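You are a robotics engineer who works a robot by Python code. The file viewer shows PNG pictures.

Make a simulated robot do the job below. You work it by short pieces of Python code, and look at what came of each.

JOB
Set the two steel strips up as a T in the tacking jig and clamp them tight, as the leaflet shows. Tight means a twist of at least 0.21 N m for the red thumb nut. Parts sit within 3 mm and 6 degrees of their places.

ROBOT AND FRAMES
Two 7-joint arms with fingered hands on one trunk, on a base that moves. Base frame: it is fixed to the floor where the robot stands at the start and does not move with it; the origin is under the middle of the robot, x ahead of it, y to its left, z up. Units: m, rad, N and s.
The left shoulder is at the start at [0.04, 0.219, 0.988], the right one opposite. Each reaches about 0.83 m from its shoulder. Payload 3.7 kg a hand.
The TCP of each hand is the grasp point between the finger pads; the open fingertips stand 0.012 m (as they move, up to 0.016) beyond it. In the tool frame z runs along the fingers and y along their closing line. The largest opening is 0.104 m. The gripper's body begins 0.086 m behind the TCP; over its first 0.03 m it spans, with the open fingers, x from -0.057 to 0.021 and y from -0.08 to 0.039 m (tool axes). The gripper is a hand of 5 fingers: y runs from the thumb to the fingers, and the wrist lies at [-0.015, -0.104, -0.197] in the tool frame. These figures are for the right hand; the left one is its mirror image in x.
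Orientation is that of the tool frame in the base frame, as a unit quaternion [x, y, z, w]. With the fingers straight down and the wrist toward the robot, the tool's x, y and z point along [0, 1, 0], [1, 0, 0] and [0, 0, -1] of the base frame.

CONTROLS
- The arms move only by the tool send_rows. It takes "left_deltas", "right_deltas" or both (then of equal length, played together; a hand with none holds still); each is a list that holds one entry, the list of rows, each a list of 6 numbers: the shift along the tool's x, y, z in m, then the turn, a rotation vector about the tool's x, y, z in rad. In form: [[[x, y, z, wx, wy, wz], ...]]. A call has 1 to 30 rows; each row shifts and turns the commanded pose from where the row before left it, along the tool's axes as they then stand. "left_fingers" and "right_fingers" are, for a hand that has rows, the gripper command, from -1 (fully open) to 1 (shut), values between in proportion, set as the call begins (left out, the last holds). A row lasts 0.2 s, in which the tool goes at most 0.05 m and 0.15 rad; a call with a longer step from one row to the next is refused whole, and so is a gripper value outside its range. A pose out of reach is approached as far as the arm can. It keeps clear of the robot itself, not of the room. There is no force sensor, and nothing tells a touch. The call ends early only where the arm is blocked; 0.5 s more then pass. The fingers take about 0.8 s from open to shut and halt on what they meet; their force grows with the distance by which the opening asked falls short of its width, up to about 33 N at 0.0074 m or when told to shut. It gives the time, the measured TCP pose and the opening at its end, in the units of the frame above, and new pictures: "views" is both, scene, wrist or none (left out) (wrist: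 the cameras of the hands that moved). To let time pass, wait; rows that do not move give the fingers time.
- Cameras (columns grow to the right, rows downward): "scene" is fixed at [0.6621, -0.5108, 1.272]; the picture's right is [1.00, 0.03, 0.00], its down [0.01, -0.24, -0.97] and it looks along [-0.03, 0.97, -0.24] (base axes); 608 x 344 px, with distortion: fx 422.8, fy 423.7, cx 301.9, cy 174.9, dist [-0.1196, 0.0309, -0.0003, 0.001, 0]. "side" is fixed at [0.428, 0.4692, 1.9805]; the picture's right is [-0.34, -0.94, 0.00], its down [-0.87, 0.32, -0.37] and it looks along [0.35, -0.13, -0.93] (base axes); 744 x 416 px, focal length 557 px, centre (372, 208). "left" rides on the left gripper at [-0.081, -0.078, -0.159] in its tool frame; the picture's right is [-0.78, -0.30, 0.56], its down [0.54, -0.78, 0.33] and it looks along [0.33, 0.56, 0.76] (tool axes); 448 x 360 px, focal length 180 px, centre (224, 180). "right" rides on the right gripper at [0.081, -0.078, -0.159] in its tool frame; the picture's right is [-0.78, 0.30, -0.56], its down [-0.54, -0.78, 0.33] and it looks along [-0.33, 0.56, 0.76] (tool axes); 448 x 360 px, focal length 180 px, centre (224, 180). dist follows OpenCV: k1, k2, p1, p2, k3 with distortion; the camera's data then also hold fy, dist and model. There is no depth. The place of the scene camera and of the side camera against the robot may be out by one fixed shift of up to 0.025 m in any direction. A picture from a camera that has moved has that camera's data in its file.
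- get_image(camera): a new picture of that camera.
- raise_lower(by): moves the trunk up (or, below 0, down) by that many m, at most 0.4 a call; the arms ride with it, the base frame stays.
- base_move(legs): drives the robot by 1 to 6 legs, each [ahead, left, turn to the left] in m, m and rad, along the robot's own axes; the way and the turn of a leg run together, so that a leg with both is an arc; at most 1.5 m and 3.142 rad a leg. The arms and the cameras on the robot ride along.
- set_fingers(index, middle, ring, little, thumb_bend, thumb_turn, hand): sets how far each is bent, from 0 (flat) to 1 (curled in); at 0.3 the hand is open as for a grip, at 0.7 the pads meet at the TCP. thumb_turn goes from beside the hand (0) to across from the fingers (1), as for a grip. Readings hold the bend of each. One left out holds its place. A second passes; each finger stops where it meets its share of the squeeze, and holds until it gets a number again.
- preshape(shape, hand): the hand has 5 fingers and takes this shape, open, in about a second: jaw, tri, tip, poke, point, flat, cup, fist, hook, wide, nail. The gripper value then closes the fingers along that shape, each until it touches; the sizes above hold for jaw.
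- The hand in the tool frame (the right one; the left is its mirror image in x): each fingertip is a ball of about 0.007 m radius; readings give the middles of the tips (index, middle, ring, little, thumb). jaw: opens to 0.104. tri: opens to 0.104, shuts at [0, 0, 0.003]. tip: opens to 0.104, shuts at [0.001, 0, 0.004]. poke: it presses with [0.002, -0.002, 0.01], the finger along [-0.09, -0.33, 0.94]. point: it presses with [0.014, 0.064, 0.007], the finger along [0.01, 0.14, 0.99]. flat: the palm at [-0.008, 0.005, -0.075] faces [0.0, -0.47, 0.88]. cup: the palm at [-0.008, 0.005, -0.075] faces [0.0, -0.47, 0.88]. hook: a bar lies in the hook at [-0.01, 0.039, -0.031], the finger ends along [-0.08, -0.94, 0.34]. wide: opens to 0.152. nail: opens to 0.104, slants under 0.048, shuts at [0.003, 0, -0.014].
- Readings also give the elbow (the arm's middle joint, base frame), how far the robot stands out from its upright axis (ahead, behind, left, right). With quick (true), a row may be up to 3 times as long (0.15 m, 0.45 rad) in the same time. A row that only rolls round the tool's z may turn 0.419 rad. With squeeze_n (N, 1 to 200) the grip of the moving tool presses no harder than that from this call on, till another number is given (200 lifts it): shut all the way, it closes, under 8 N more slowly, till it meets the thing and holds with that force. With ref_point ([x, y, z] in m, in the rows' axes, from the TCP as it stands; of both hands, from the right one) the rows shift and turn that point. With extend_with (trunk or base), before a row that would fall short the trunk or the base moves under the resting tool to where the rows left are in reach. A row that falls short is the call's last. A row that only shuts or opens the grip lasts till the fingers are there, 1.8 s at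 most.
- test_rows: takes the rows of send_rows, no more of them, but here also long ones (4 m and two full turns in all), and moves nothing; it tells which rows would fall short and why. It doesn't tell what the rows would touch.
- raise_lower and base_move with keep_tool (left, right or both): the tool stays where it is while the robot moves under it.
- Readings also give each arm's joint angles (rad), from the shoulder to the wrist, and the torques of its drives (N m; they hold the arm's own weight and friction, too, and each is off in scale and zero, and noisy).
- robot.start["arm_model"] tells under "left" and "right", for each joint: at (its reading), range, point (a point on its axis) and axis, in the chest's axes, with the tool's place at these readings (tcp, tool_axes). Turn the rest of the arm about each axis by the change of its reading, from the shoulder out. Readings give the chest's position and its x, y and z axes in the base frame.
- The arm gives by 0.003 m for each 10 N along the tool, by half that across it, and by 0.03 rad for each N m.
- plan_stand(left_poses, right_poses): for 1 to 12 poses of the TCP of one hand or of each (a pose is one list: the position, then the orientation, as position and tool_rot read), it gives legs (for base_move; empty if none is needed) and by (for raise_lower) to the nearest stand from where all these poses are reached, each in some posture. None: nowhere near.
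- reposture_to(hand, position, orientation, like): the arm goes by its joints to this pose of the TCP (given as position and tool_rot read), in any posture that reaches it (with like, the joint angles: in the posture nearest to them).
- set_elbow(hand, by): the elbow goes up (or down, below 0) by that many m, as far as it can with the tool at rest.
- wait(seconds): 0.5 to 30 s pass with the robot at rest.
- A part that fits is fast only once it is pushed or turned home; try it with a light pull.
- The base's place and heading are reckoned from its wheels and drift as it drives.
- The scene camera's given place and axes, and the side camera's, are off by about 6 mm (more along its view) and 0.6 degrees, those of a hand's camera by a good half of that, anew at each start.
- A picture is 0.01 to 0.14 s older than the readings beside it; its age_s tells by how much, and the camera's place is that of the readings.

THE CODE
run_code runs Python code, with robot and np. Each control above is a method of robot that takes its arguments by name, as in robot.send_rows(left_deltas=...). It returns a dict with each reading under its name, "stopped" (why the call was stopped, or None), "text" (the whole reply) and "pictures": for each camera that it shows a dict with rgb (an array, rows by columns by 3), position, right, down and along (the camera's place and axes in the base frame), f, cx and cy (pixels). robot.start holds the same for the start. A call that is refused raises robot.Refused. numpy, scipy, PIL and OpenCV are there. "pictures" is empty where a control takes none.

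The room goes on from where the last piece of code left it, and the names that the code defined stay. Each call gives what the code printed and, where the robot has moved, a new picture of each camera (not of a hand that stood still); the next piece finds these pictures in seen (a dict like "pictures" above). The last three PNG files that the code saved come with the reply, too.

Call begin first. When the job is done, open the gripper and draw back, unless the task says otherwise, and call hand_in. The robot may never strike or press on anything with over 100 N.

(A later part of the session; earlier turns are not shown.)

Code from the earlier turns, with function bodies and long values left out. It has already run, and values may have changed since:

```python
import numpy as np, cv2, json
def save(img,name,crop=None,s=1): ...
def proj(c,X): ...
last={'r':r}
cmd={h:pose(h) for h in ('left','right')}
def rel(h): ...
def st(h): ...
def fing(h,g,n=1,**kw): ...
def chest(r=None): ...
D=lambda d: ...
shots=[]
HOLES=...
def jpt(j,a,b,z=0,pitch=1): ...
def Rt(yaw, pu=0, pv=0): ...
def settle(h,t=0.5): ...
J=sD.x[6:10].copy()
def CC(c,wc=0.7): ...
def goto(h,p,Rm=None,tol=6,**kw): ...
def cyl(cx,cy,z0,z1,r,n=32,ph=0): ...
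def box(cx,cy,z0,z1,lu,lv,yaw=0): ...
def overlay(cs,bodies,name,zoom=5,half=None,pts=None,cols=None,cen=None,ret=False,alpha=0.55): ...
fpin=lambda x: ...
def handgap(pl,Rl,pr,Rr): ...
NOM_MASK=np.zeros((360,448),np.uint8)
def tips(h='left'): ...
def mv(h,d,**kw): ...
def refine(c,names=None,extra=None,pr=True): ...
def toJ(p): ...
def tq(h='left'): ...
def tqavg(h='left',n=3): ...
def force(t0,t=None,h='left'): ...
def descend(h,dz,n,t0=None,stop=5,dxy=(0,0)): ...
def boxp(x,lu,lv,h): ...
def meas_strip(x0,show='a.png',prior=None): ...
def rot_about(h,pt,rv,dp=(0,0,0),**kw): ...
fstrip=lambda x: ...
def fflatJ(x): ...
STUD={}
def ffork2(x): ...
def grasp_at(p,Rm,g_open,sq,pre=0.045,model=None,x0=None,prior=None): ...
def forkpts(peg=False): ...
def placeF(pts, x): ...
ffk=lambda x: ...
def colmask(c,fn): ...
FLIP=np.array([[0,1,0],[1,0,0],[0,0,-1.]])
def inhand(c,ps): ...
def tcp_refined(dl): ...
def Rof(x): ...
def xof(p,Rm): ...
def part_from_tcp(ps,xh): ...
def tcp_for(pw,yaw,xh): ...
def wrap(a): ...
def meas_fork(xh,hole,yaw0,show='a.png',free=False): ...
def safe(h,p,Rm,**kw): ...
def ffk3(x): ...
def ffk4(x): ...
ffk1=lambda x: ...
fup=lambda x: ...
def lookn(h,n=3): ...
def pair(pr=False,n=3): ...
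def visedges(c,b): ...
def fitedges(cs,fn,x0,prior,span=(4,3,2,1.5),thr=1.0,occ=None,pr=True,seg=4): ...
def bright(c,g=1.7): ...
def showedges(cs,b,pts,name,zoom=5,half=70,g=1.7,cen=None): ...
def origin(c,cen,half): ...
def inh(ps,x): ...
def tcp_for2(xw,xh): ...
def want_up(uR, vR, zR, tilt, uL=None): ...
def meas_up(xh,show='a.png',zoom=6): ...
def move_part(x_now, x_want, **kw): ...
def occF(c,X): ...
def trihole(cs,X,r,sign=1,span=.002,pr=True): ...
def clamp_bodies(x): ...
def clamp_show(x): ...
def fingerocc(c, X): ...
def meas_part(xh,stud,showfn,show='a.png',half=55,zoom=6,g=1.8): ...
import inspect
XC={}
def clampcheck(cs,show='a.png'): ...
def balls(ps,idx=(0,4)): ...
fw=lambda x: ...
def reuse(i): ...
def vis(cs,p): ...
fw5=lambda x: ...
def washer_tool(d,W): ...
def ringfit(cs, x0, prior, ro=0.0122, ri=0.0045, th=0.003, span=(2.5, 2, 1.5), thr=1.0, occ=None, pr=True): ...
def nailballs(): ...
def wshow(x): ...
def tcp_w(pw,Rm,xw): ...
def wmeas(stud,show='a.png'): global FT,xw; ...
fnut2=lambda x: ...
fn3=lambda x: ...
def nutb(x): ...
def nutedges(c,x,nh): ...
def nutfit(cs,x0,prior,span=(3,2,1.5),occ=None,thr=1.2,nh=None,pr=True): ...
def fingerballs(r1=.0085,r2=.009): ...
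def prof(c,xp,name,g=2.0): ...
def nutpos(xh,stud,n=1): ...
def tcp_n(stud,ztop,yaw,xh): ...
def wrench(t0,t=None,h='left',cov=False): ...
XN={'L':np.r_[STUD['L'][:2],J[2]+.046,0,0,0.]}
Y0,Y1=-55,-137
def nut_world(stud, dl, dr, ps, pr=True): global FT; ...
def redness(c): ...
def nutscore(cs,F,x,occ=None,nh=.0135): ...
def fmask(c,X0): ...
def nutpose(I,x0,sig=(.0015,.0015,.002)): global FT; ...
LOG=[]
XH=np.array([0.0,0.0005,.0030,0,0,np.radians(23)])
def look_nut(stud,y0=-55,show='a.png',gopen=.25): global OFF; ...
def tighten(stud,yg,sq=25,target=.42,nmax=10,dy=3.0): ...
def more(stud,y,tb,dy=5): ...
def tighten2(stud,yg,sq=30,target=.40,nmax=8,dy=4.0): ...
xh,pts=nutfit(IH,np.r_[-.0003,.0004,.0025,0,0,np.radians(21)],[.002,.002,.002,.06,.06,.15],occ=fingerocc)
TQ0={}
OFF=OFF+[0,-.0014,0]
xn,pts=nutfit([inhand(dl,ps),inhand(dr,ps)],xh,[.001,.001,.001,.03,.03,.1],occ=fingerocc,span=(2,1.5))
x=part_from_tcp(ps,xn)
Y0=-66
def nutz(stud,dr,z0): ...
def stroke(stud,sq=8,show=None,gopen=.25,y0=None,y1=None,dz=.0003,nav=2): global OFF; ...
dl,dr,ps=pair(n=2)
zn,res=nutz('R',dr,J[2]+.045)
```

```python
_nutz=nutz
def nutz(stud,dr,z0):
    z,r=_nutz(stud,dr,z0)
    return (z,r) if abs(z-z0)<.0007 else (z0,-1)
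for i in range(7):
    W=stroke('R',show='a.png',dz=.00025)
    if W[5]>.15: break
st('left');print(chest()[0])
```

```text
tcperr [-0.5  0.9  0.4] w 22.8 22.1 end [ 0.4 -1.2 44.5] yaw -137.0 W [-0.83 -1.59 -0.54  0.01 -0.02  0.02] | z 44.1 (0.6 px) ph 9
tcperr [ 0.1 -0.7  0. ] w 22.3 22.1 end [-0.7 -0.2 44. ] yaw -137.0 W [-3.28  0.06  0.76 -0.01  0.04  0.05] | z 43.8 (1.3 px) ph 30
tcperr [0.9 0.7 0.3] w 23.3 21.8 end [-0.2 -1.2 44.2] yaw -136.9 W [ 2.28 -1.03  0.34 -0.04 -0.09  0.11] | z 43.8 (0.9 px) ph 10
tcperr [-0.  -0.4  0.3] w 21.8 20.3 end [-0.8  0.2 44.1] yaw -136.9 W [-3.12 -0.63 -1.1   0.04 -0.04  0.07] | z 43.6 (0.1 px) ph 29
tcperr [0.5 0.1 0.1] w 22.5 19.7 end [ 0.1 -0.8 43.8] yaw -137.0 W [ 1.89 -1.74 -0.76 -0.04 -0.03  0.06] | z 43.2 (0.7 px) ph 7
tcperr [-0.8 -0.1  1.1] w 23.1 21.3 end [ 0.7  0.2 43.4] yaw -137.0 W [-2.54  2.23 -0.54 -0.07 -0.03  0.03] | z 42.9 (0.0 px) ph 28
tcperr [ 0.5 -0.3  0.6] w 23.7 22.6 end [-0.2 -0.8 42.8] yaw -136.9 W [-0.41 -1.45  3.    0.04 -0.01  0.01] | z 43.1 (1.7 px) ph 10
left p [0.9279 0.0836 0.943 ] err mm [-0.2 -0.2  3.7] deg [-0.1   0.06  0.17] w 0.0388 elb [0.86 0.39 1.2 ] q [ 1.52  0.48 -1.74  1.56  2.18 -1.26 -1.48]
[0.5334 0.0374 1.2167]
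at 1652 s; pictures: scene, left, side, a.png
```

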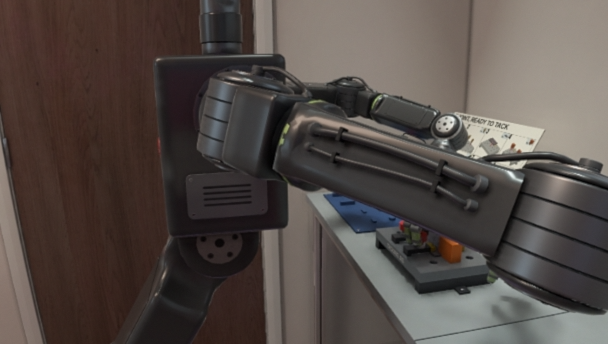

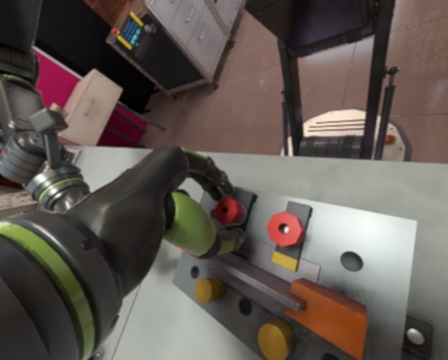

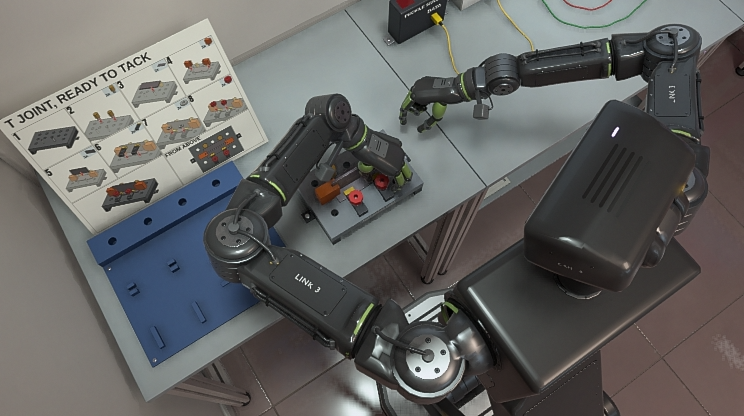

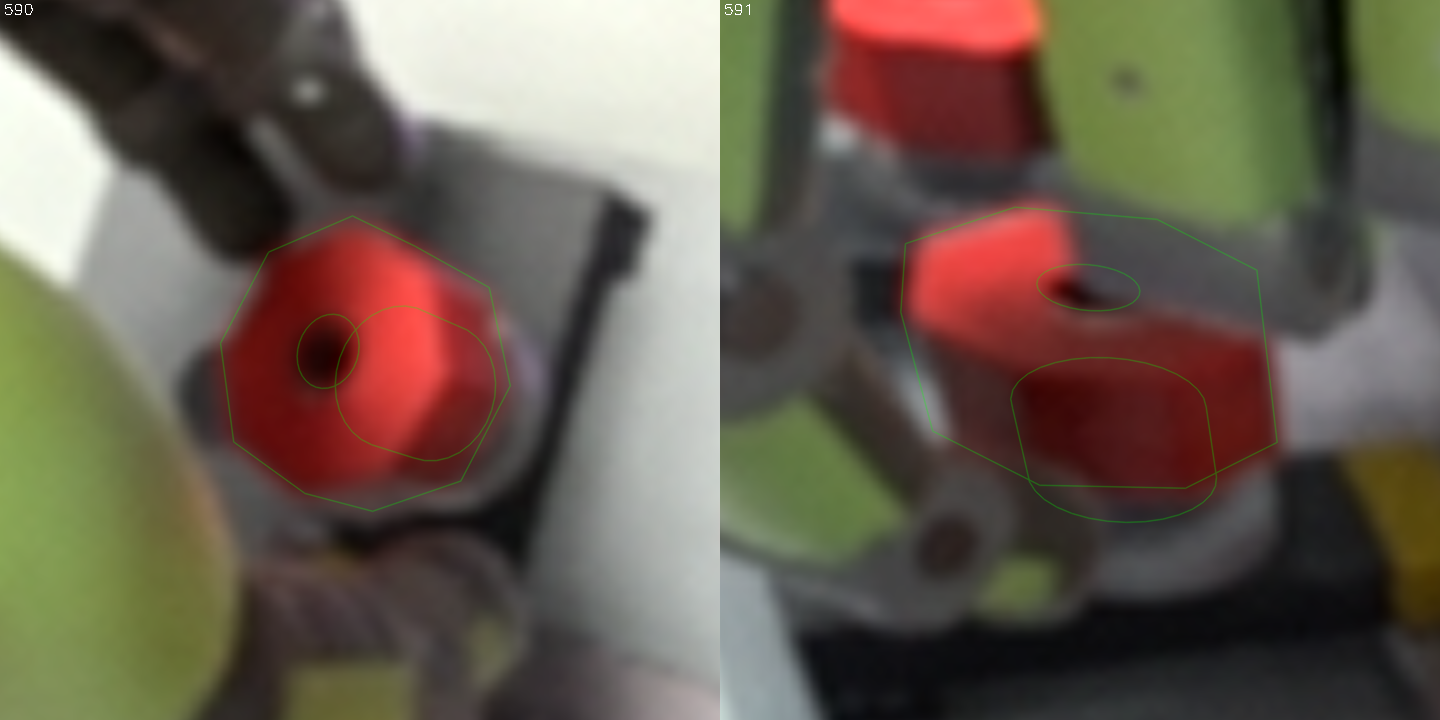

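```python
XN['R'][2]=J[2]+.0425
for i in range(5):
    W=stroke('R',show='a.png',dz=.00023,nav=3)
    if W[5]>.13: break
st('left')
```

```text
tcperr [ 0.1 -0.6 -0.2] w 22.6 21.7 end [-0.7  0.8 42.1] yaw -136.7 W [-0.88 -0.77 -1.08  0.02  0.04  0.03] | z 42.4 (0.9 px) ph 28
tcperr [-0.3  0.8 -0.4] w 22.1 21.2 end [ 0.5 -0.5 42.6] yaw -136.8 W [ 0.3   1.4  -2.94 -0.02  0.02  0.02] | z 42.1 (0.7 px) ph 10
tcperr [0.4 0.5 0.6] w 21.7 22.2 end [ 0.  -0.2 42.3] yaw -136.9 W [-0.37  4.47  0.61  0.02 -0.03  0.11] | z 42.4 (1.4 px) ph 34
tcperr [ 0.5  0.3 -0.6] w 23.5 21.9 end [-2.   0.4 41.6] yaw -137.0 W [-2.21  5.05 -0.12 -0.08  0.04  0.22] | z 42.3 (0.7 px) ph 10
left p [0.9278 0.082  0.9431] err mm [ 0.1 -1.2  4.1] deg [-0.26  0.02  0.06] w 0.0393 elb [0.86 0.39 1.2 ] q [ 1.51  0.48 -1.74  1.56  2.18 -1.25 -1.49]
at 1707 s; pictures: scene, side, a.png
```

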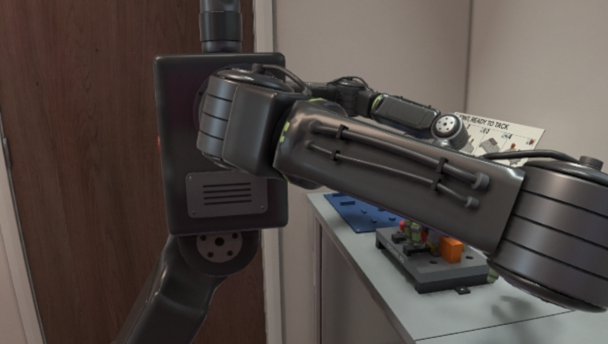

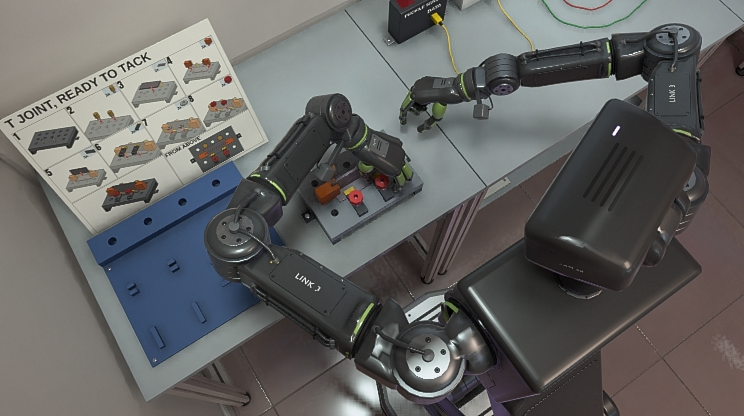

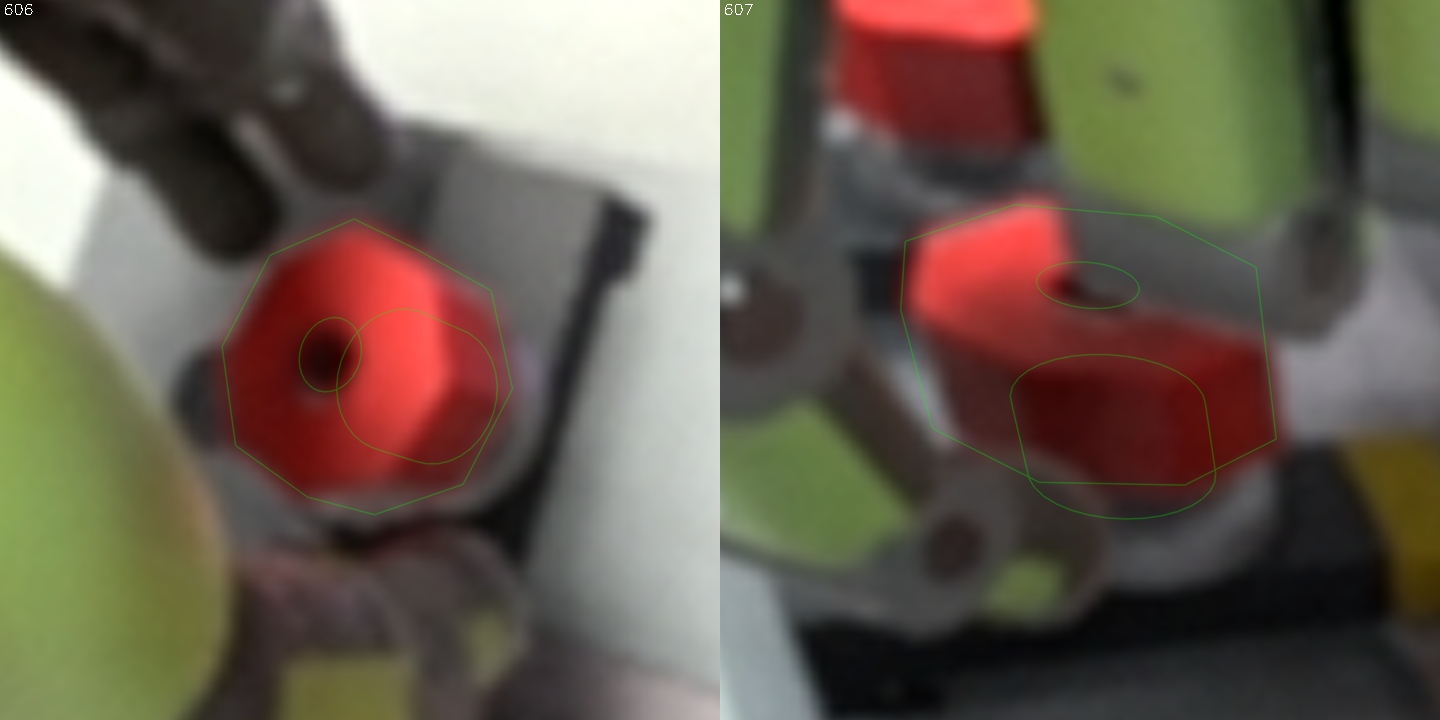

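```python
def tighten3(stud,yg,sq=22,target=.38,nmax=11,dy=3.0):
    global OFF
    z=XN[stud][2]-J[2];Y=np.array([yg-dy*i for i in range(nmax+1)]);dp=np.zeros(3)
    go=lambda y,**k:goto('left',tcp_n(stud,z,y,XH)+dp,D(y),step=.003,quiet=True,tol=9,**k)
    go(yg+3,left_fingers=.25);YB=np.linspace(Y[0],Y[-1],5);B=[];YM=[];E=[]
    for y in YB:
        go(y,astep=.05);B.append(tqavg(n=4));r=nutpos(XH,stud,1);YM.append(r[4]-y);E.append(r[0])
    B=np.array(B);Bf=np.stack([np.polyval(np.polyfit(YB,B[:,j],2),Y) for j in range(7)],1);y0=np.mean(YM)
    go(yg+3);go(yg,astep=.04)
    e=nutpos(XH,stud,2)[0];OFF=OFF-(e-[.1,-.3,z*1000])/1000*.8;go(yg);print('centre',np.round(e,1),'->',np.round(nutpos(XH,stud,1)[0],1))
    fing('left',1,squeeze_n=sq);tips();ok=0
    for i,y in enumerate(Y):
        if i: go(y,astep=.03)
        t=tqavg(n=3);e,x,ps,dl,ym=nutpos(XH,stud,2);W=wrench(Bf[i],t)
        print('%.0f'%y,np.round(e,1),'give %.2f'%(ym-y-y0),'W',np.round(W,2),'dt567',np.round((t-Bf[i])[4:],2),'w %.1f'%(last['r']['left_grip_width']*1000))
        if W[5]>target and i>2: break
        dp=np.clip(dp+W[:3]*np.array([.00022,.00022,.00025]),-.003,.003)
    t=tqavg(n=6);ym=nutpos(XH,stud,3)[4];tips()
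    fing('left',.25,n=4);t2=tqavg(n=6);ym2=nutpos(XH,stud,3)[4]
    print('drop on release W',np.round(wrench(t2,t),2),'dt',np.round(t-t2,2),'spring-back deg %.2f'%(ym-ym2))
def phase_at(stud,y,show='a.png'):
    goto('left',tcp_n(stud,XN[stud][2]-J[2],y,XH),D(y),step=.003,quiet=True,left_fingers=.25)
    dl,dr,ps=pair(n=3)
    xi,o=nutpose([inhand(dl,ps),inhand(dr,ps)],inh(ps,np.r_[XN[stud][:3],0,0,0]),sig=(.001,.001,.0005));xw_=part_from_tcp(ps,xi)
    print(stud,'phase %.1f'%(np.degrees(xw_[5])%45),o)
    if show: overlay([bright(dl,1.6),bright(dr,1.6)],nutb(xw_)+clamp_show(XC[stud]),show,zoom=7,half=52,alpha=.3)
    return np.degrees(xw_[5])%45
XN['R'][2]=J[2]+.0416
phase_at('R',-137,show=None)
tighten3('R',-100)
phase_at('R',-137)
```

```text
R phase 10.4 [(np.float64(8.93), 12), (np.float64(8.93), 12), (np.float64(8.93), 12), (np.float64(8.92), 12)]
centre [-0.1 -2.2 40.7] -> [-0.4 -0.2 40.5]
 tips i,m,t [[-9.3, 17.2, 3.6], [9.0, 17.5, 2.9], [0.4, -19.4, 3.5]] w 0.0199 bend [0.62, 0.63, 1.0, 1.0, 0.61, 1.0]
-100 [ 0.   0.4 40.3] give -0.17 W [ 0.31  0.38 -3.4   0.06  0.16 -0.09] dt567 [0.18 0.42 0.01] w 18.8
-103 [-0.1  0.1 41.2] give -0.10 W [-0.03  0.67 -3.05 -0.05  0.03  0.02] dt567 [0.22 0.26 0.  ] w 18.7
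-106 [ 0.4  0.1 40.5] give -0.00 W [ 0.56 -0.2  -0.67  0.07  0.05  0.07] dt567 [ 0.1  -0.02 -0.07] w 18.7
-109 [ 0.3  0.3 41.3] give 0.29 W [ 0.26  0.43  0.09 -0.   -0.    0.18] dt567 [ 0.04 -0.06 -0.13] w 18.4
-112 [ 0.1 -0.  40.5] give 0.25 W [-1.4   0.36 -0.28 -0.09  0.03  0.19] dt567 [-0.28  0.11 -0.19] w 18.9
-115 [-2.4  1.1 40.8] give 0.16 W [-1.05  2.46  2.85  0.06 -0.03  0.19] dt567 [-0.16  0.38 -0.23] w 18.8
-118 [-1.9  1.2 40.7] give 0.31 W [-2.4   1.56  0.62 -0.08 -0.    0.2 ] dt567 [-0.37  0.4  -0.23] w 18.9
-121 [-1.8  1.5 40.5] give -0.05 W [-0.6   1.42 -2.83  0.02  0.04  0.17] dt567 [ 0.25  0.34 -0.17] w 18.3
-124 [-2.1  1.9 40.4] give 0.16 W [ 0.04  1.02  2.13 -0.01  0.04  0.21] dt567 [-0.18  0.02 -0.21] w 18.9
-127 [-2.2  2.2 40.5] give 0.40 W [-2.21  2.27  0.79 -0.03  0.07  0.2 ] dt567 [-0.32  0.57 -0.29] w 18.9
-130 [-2.5  2.6 40.4] give 0.55 W [-1.01  1.69  0.35 -0.01  0.11  0.2 ] dt567 [-0.18  0.35 -0.27] w 18.9
-133 [-2.3  2.6 40.6] give 0.67 W [-0.89  2.87  0.25 -0.02  0.08  0.21] dt567 [ 0.    0.53 -0.27] w 18.8
 tips i,m,t [[-8.5, 13.8, 3.7], [8.5, 17.9, 3.7], [-0.5, -18.6, 2.8]] w 0.0185 bend [0.65, 0.62, 1.0, 1.0, 0.61, 1.0]
drop on release W [-1.41  2.91 -0.09 -0.1   0.    0.26] dt [ 0.42 -1.36  0.74  0.07 -0.01  0.48 -0.26] spring-back deg 0.36
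R phase 34.3 [(np.float64(7.43), 36), (np.float64(7.43), 28), (np.float64(7.41), 28), (np.float64(7.4), 39)]
at 1776 s; pictures: scene, side, a.png
```

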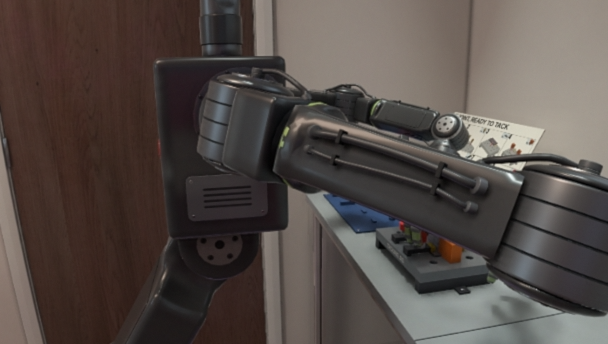

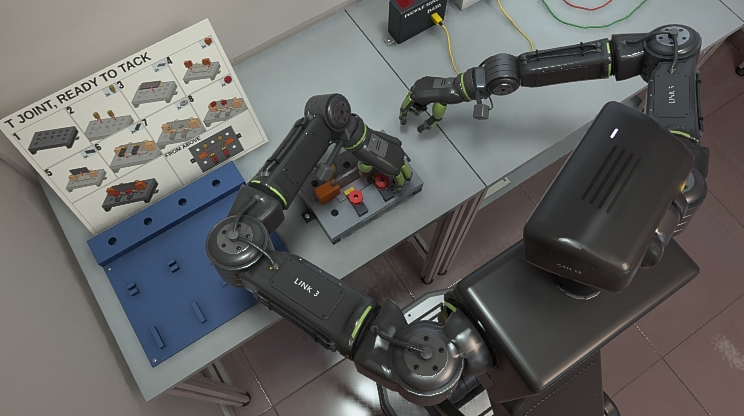

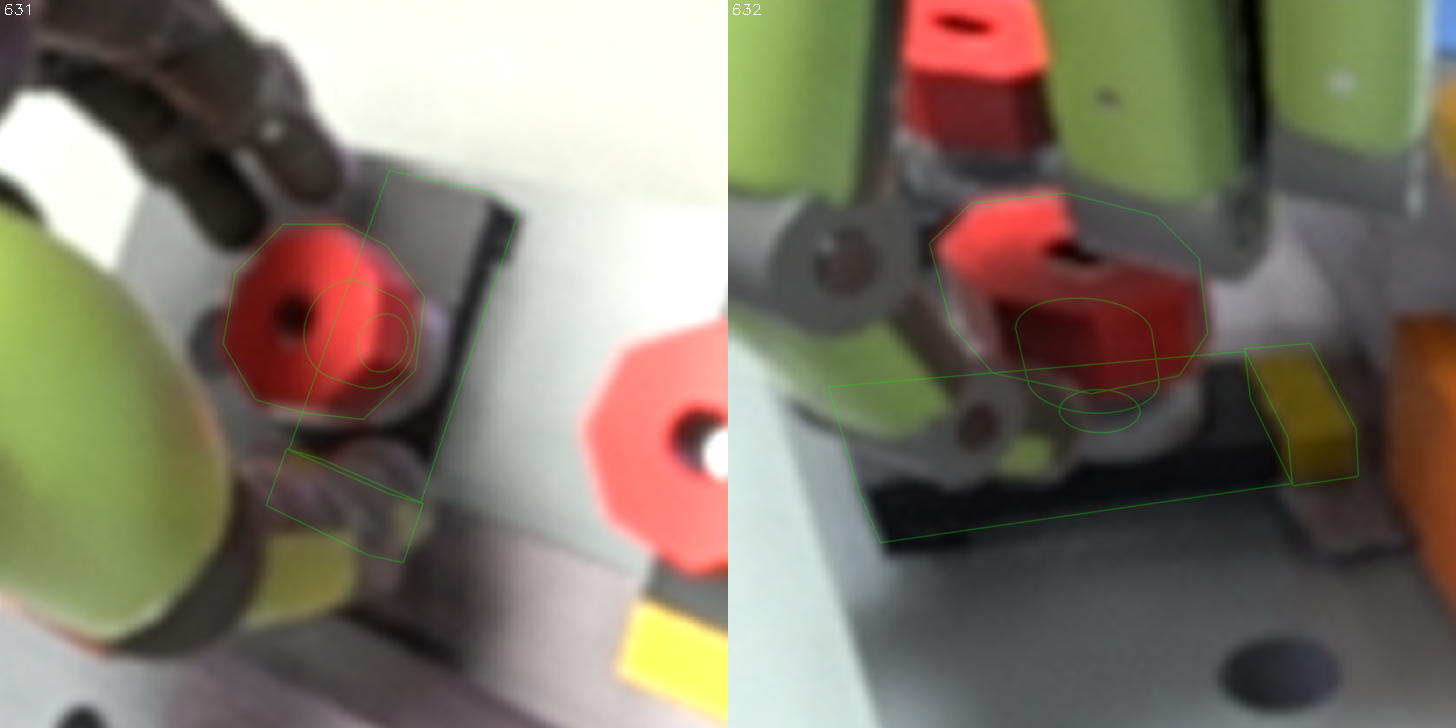

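```python
tighten3('R',-78,sq=24,target=.36,nmax=14,dy=4.0)
phase_at('R',-137)
```

```text
centre [ 0.7 -0.4 41.9] -> [-0.  -0.5 41.9]
 tips i,m,t [[-9.0, 16.2, 4.0], [9.0, 16.8, 4.3], [0.2, -19.4, 3.1]] w 0.0224 bend [0.63, 0.62, 0.97, 0.97, 0.61, 1.0]
-78 [-0.3 -0.4 41.7] give 0.24 W [-0.14  0.46 -1.03 -0.09  0.09 -0.09] dt567 [-0.08  0.15  0.03] w 20.9
-82 [-0.4 -0.3 41.9] give 0.16 W [-0.52  1.14 -0.11 -0.04  0.14 -0.03] dt567 [-0.17  0.29 -0.05] w 18.9
-86 [-0.8 -0.3 41.3] give 0.14 W [-1.48  2.85  0.48 -0.06 -0.    0.14] dt567 [-0.12  0.52 -0.13] w 18.5
-90 [-0.8  0.1 41.8] give 0.57 W [-1.13  0.75 -0.15 -0.14  0.    0.24] dt567 [-0.24  0.07 -0.22] w 18.2
-94 [-1.1  0.6 41.3] give 0.47 W [-1.58 -1.57 -0.76  0.02  0.11  0.21] dt567 [-0.47 -0.01 -0.3 ] w 18.4
-98 [-1.1  0.3 41.1] give 0.64 W [-1.9   2.96  1.91 -0.07 -0.07  0.33] dt567 [-0.22  0.38 -0.28] w 18.6
-102 [-1.1  0.7 41.2] give 0.65 W [-1.01  0.69 -0.06 -0.05 -0.03  0.34] dt567 [-0.17  0.04 -0.28] w 18.7
-106 [-1.6  0.8 41.7] give 0.83 W [ 2.19  2.08  0.27 -0.04 -0.03  0.36] dt567 [ 0.42 -0.19 -0.18] w 19.0
-110 [-2.5  1.3 41.7] give 0.75 W [ 0.77  1.13  0.59 -0.04 -0.09  0.37] dt567 [ 0.16 -0.22 -0.21] w 19.2
 tips i,m,t [[-8.0, 15.3, 2.9], [10.4, 17.4, 4.5], [0.8, -17.8, 3.2]] w 0.0192 bend [0.64, 0.63, 1.0, 1.0, 0.61, 1.0]
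drop on release W [ 0.85  0.83  0.05 -0.04  0.02  0.3 ] dt [-0.49 -0.76  0.13  0.73  0.09 -0.16 -0.21] spring-back deg 0.59
R phase 23.9 [(np.float64(7.99), 26), (np.float64(7.99), 26), (np.float64(7.98), 25), (np.float64(7.87), 20)]
at 1841 s; pictures: scene, side, a.png
```

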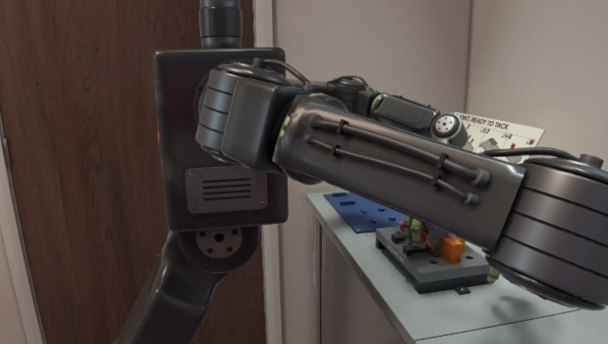

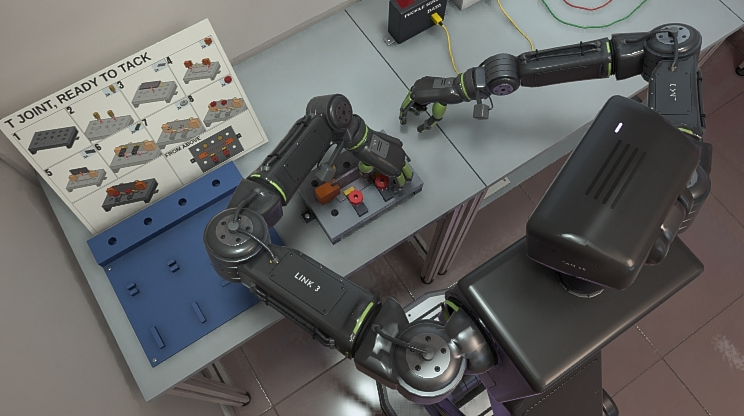

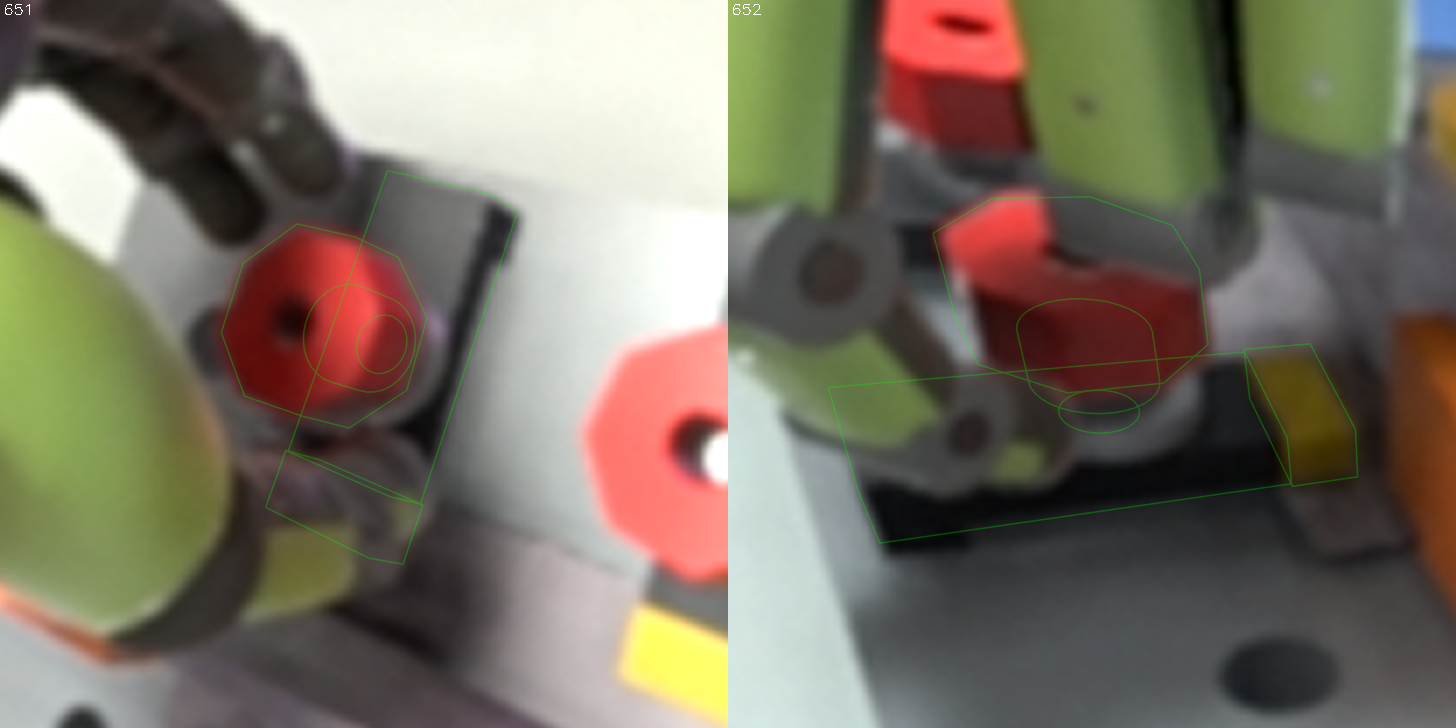

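```python
def clear_up():
    fing('left',.15,n=2);mv('left',(0,0,.025),step=.005,quiet=True);mv('left',(0,0,.035),step=.012,quiet=True)
PH={}
def nuts_clear(show='a.png'):
    goto('left',jpt(J,-.015,-.02,.095),Rt(-90,0,-6),quiet=True)
    dl,dr,ps=pair(n=4);B=[]
    for k in 'LR':
        best=None
        for ph in np.radians([0,9,18,27,36]):
            x,pts=nutfit([dl,dr],np.r_[STUD[k][:2],J[2]+.0418,0,0,ph],[.001,.001,.001,.01,.01,.3],span=(2.5,2,1.5),pr=False)
            sc=nutscore([dl,dr],[redness(dl),redness(dr)],x)
            if best is None or sc>best[0]: best=(sc,x)
        x=best[1];PH[k]=np.degrees(x[5])%45;B+=nutb(x)[:1]
        print(k,np.round(toJ(x[:3])*1000,1),'tilt',np.round(np.degrees(x[3:5]),1),'phase %.1f'%PH[k])
    overlay([bright(dl,1.3),bright(dr,1.3)],B,show,zoom=7,half=55,alpha=.3);return dl,dr
clear_up();dl,dr=nuts_clear();clampcheck([dl,dr],show=None)
```

```text
L [-48.1  31.8  42.2] tilt [ 3.6 -0.7] phase 18.0
R [-48.1 -32.2  42. ] tilt [ 3.5 -1.5] phase 11.0
L [-47.7  31.6  15. ] [-0.7 -1.7 -1.1]
R [-49.4 -32.8  15. ] [ 1.4 -1.6 -1.6]
at 1846 s; pictures: scene, left, side, a.png
```

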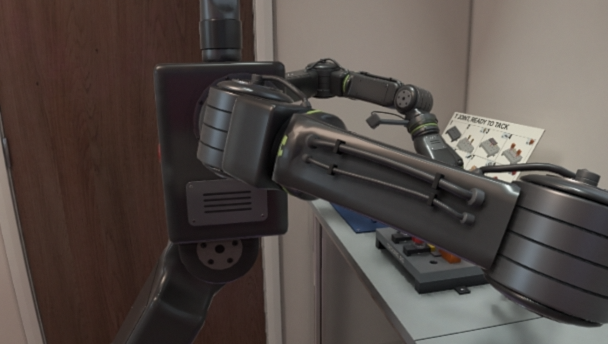

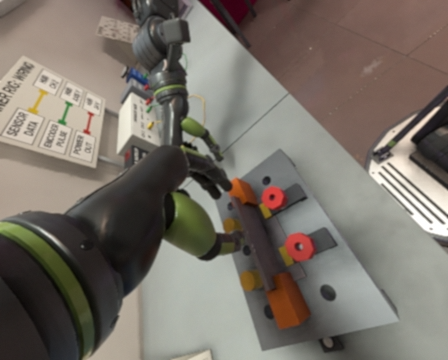

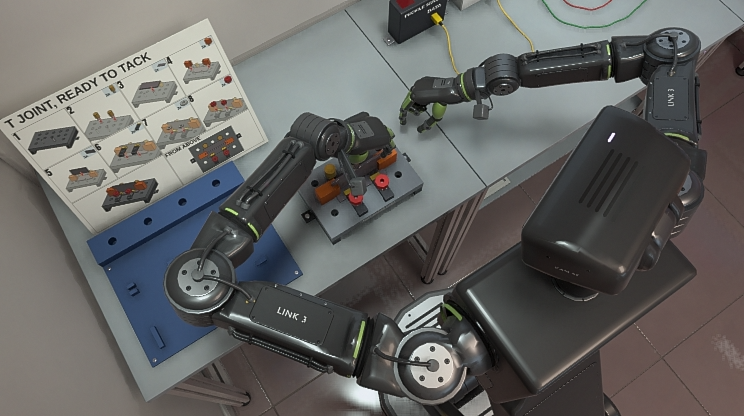

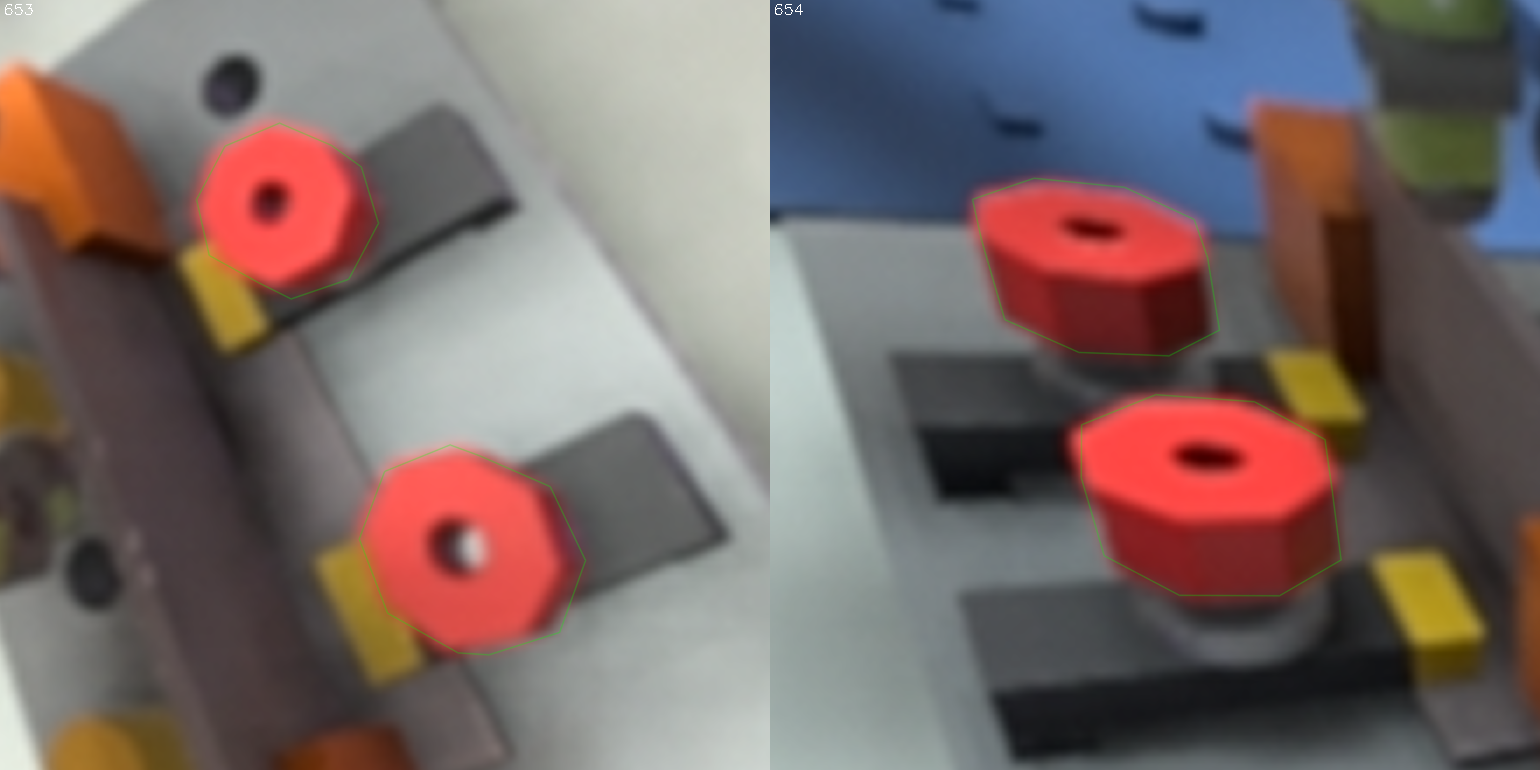

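```python
def come_to(stud,yaw):
    global OFF
    OFF=np.zeros(3);z=XN[stud][2]-J[2]
    goto('left',tcp_n(stud,z+.04,yaw,XH),D(yaw),step=.015,quiet=True,left_fingers=.22)
    goto('left',tcp_n(stud,z+.018,yaw,XH),D(yaw),step=.006,quiet=True)
    e=nutpos(XH,stud,2)[0];OFF=-(e-[.1,-.3,z*1000+18])/1000;print('approach',np.round(e,1))
    goto('left',tcp_n(stud,z+.016,yaw,XH),D(yaw),step=.004,quiet=True,left_fingers=.25);t0=tqavg(n=2)
    goto('left',tcp_n(stud,z,yaw,XH),D(yaw),step=.004,quiet=True);print('at nut',np.round(nutpos(XH,stud,1)[0],1),np.round(force(t0),1))
come_to('L',-91)
tighten3('L',-93,sq=25,target=.42,nmax=11,dy=4.0)
clear_up();dl,dr=nuts_clear();clampcheck([dl,dr],show=None)
```

```text
approach [ 0.5 -0.1 64.7]
at nut [ 0.2 -0.5 40.3] [ 0.  -0.3 -0.4]
centre [-0.  -2.1 39.7] -> [ 0.  -0.7 42.1]
 tips i,m,t [[-9.1, 15.6, 3.6], [9.0, 15.0, 4.1], [0.4, -20.4, 2.5]] w 0.0197 bend [0.63, 0.64, 1.0, 1.0, 0.61, 1.0]
-93 [ 0.  -0.2 41.9] give 0.05 W [ 1.05  1.75 -0.03  0.06 -0.06  0.07] dt567 [0.4  0.1  0.03] w 17.9
-97 [ 0.9 -0.5 41.6] give 0.27 W [ 3.51  0.16  0.3  -0.    0.1   0.02] dt567 [ 0.41 -0.48  0.05] w 17.5
-101 [ 2.  -0.8 41.2] give 0.47 W [ 0.92 -1.01 -3.21 -0.    0.08  0.12] dt567 [ 0.18 -0.13 -0.09] w 17.5
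-105 [ 1.6 -0.7 41.2] give 0.55 W [ 2.58 -0.31  2.02  0.    0.01  0.34] dt567 [ 0.12 -0.71 -0.2 ] w 18.0
-109 [ 2.1 -0.5 42. ] give 0.68 W [-0.53 -0.04  0.1  -0.04 -0.02  0.39] dt567 [-0.16 -0.18 -0.31] w 18.1
-113 [ 2.1 -0.6 41.8] give 0.60 W [-0.61 -0.14 -0.34 -0.09  0.04  0.37] dt567 [-0.22 -0.17 -0.31] w 17.8
-117 [ 2.3 -1.  41.9] give 0.49 W [ 0.03 -0.67 -1.43 -0.02 -0.03  0.4 ] dt567 [ 0.01 -0.34 -0.28] w 17.7
-121 [ 2.4 -1.3 42.5] give 0.64 W [ 1.79 -2.64 -0.35 -0.   -0.05  0.39] dt567 [-0.02 -0.94 -0.2 ] w 17.4
-125 [ 2.5 -1.6 42.3] give 0.85 W [ 2.24  0.18  2.31 -0.08 -0.06  0.44] dt567 [ 0.07 -0.68 -0.24] w 18.1
 tips i,m,t [[-5.8, 9.2, 4.3], [7.8, 8.5, 4.7], [12.5, 7.2, -5.0]] w 0.0001 bend [0.68, 0.67, 1.0, 1.0, 0.75, 1.0]
drop on release W [ -3.61 -12.18   1.73   0.09   0.07   0.01] dt [ 0.64  5.18 -2.14 -2.77 -2.18 -1.38 -0.09] spring-back deg -0.45
L [-48.   31.9  42. ] tilt [ 3.7 -0.4] phase 11.9
R [-48.  -32.2  41.9] tilt [ 3.4 -1.8] phase 8.8
L [-47.6  31.7  15.1] [-2.  -1.3 -1.1]
R [-49.4 -32.9  15. ] [ 1.4 -1.7 -1.7]
at 1920 s; pictures: scene, side, a.png
```

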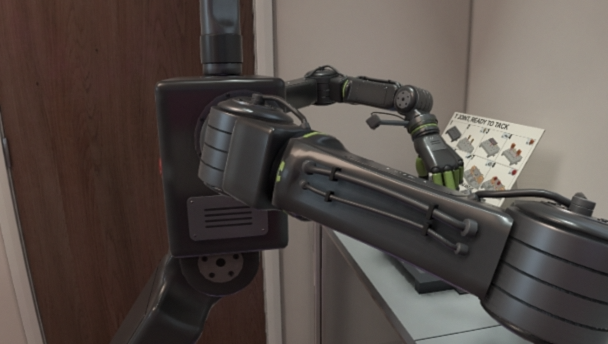

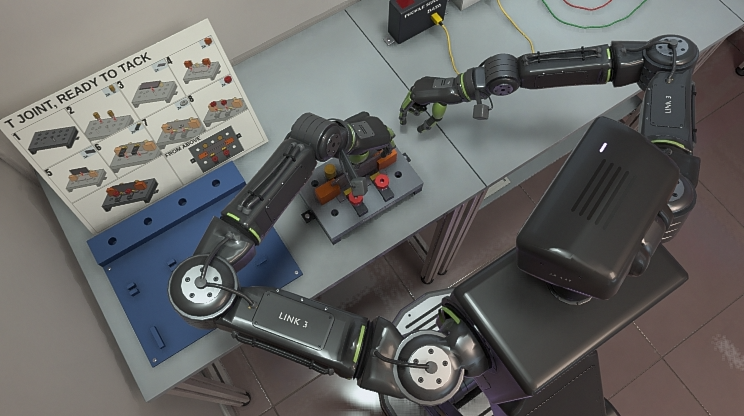

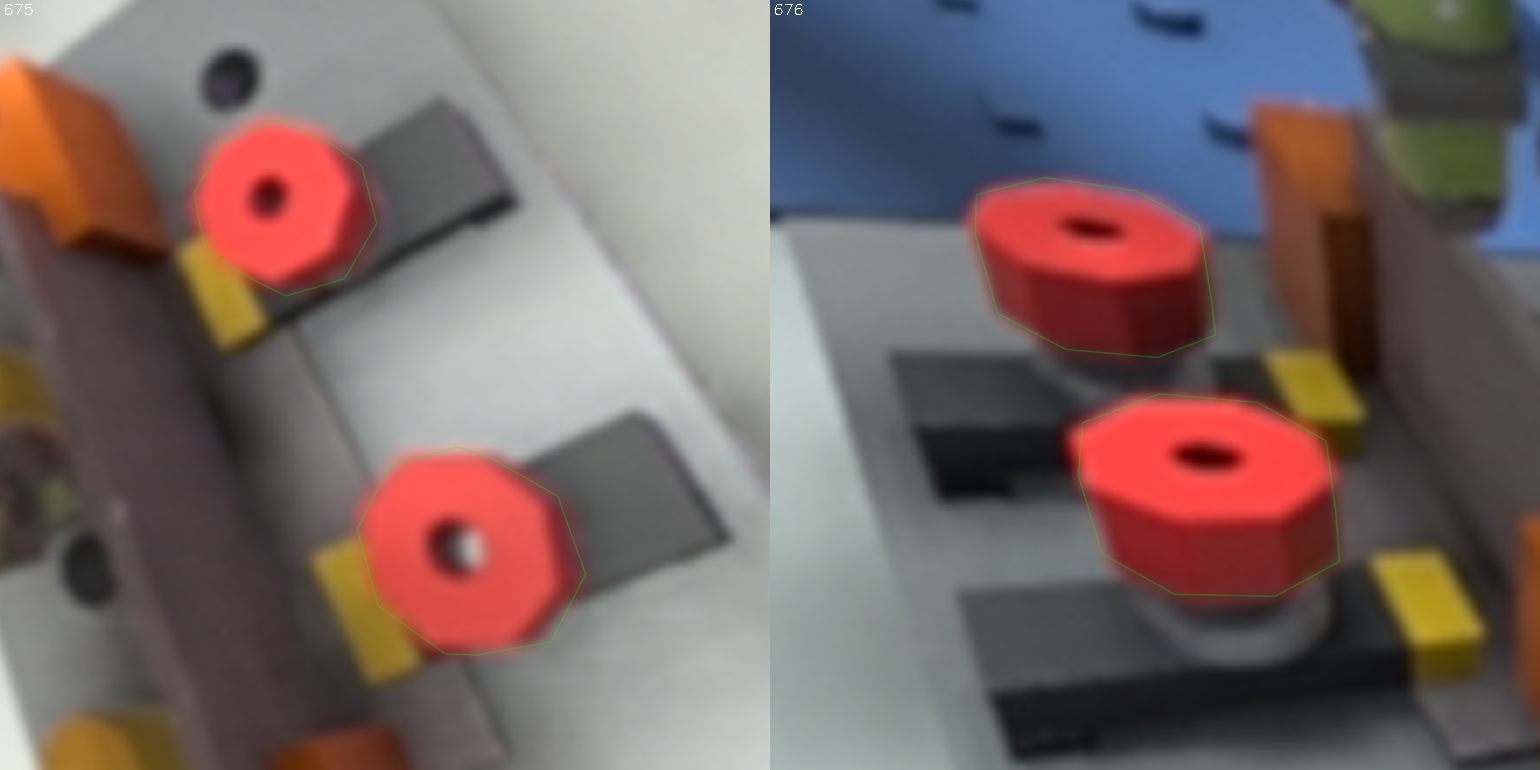

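```python
def unwrap(c,k,zt=.042):
    a=np.radians(np.arange(-170,-20,.25));zs=np.linspace(zt+.002,zt-.016,100)
    X=np.stack([np.c_[STUD[k][0]+.0146*np.cos(a),STUD[k][1]-.0002+.0146*np.sin(a),np.full(len(a),J[2]+z)] for z in zs])
    p=proj(c,X.reshape(-1,3)).reshape(len(zs),len(a),2).astype(np.float32)
    im=cv2.remap(c['rgb'],p[...,0],p[...,1],cv2.INTER_CUBIC);im=np.clip(im.astype(float)*1.9,0,255).astype(np.uint8);im=cv2.resize(im,None,fx=2,fy=1.6)
    for d in range(-165,-20,15):
        x=int((d+170)*8);cv2.line(im,(x,0),(x,10),(255,255,0),1);cv2.putText(im,str(d%45),(x+2,20),0,.45,(255,255,0),1)
    cv2.putText(im,str(c['id']),(3,150),0,.6,(255,255,255),1);return im
R_=[s['id'] for s in shots if s['cam']=='right' and s['id']>=600];print(R_)
ims=[unwrap(refine(CC(shots[i],0.0)|{'mask':NOM_MASK},pr=False),'R') for i in (603,607,632,652,654,676)]
save(np.vstack(ims),'a.png')
```

```text
[603, 607, 609, 632, 652, 654, 676]
at 1920 s; pictures: a.png
```

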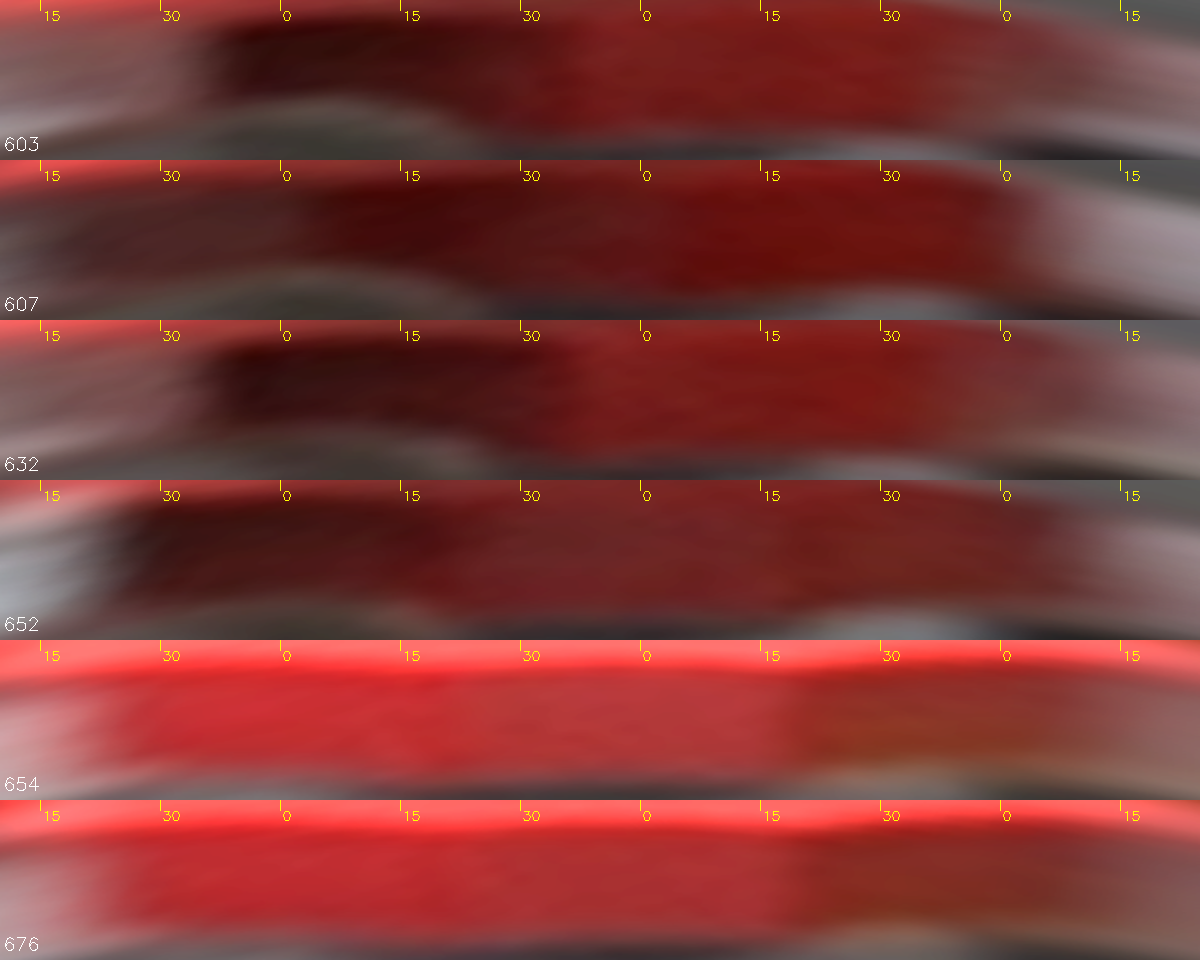

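```python
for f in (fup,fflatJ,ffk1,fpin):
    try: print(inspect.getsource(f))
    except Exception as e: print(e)
print({k:np.round(v,4) for k,v in HOLES.items()})
FV=[]
for p,Rm in ((jpt(J,-.02,-.01,.12),Rt(-90,0,0)),(jpt(J,.04,.02,.12),Rt(-120,0,0)),(jpt(J,.03,.06,.12),Rt(-20,0,0)),(jpt(J,.09,.08,.12),Rt(20,0,0)),(jpt(J,.10,.0,.12),Rt(-70,0,0))):
    g=handgap(p,Rm,*cmd['right']);print(round(g,3),end=' ')
    if g<.04: continue
    safe('left',p,Rm,quiet=True);settle('left');FV.append(refine(lookn('left',3),pr=True))
FV.append(refine(lookn('right',3),pr=True))
overlay([bright(c,1.3) for c in FV],[box(J[0],J[1],J[2],J[2]+.05,.01,.01)],'a.png',zoom=3,half=85,alpha=0,cols=3)
```

```text
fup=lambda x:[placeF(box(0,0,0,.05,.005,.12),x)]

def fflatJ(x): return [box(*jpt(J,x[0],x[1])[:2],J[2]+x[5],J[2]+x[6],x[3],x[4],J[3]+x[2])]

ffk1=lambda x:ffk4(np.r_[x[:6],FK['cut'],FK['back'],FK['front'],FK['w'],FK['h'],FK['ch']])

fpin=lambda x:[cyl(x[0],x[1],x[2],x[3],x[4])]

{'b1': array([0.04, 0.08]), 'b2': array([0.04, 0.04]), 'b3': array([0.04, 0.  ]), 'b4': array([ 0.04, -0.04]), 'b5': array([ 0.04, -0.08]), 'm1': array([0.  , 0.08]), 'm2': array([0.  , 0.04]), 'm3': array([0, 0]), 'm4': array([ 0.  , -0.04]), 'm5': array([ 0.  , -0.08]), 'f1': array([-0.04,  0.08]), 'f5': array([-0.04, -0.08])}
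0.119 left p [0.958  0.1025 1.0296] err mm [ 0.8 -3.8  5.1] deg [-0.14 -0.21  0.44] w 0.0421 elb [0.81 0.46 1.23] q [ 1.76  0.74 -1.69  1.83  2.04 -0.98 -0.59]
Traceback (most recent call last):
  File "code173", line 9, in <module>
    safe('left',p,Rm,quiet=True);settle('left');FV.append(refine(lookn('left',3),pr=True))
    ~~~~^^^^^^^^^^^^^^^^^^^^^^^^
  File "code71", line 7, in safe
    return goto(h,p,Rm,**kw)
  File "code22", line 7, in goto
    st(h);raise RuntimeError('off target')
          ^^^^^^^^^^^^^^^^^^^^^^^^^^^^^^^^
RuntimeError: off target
at 1920 s; pictures: scene, left, side
```

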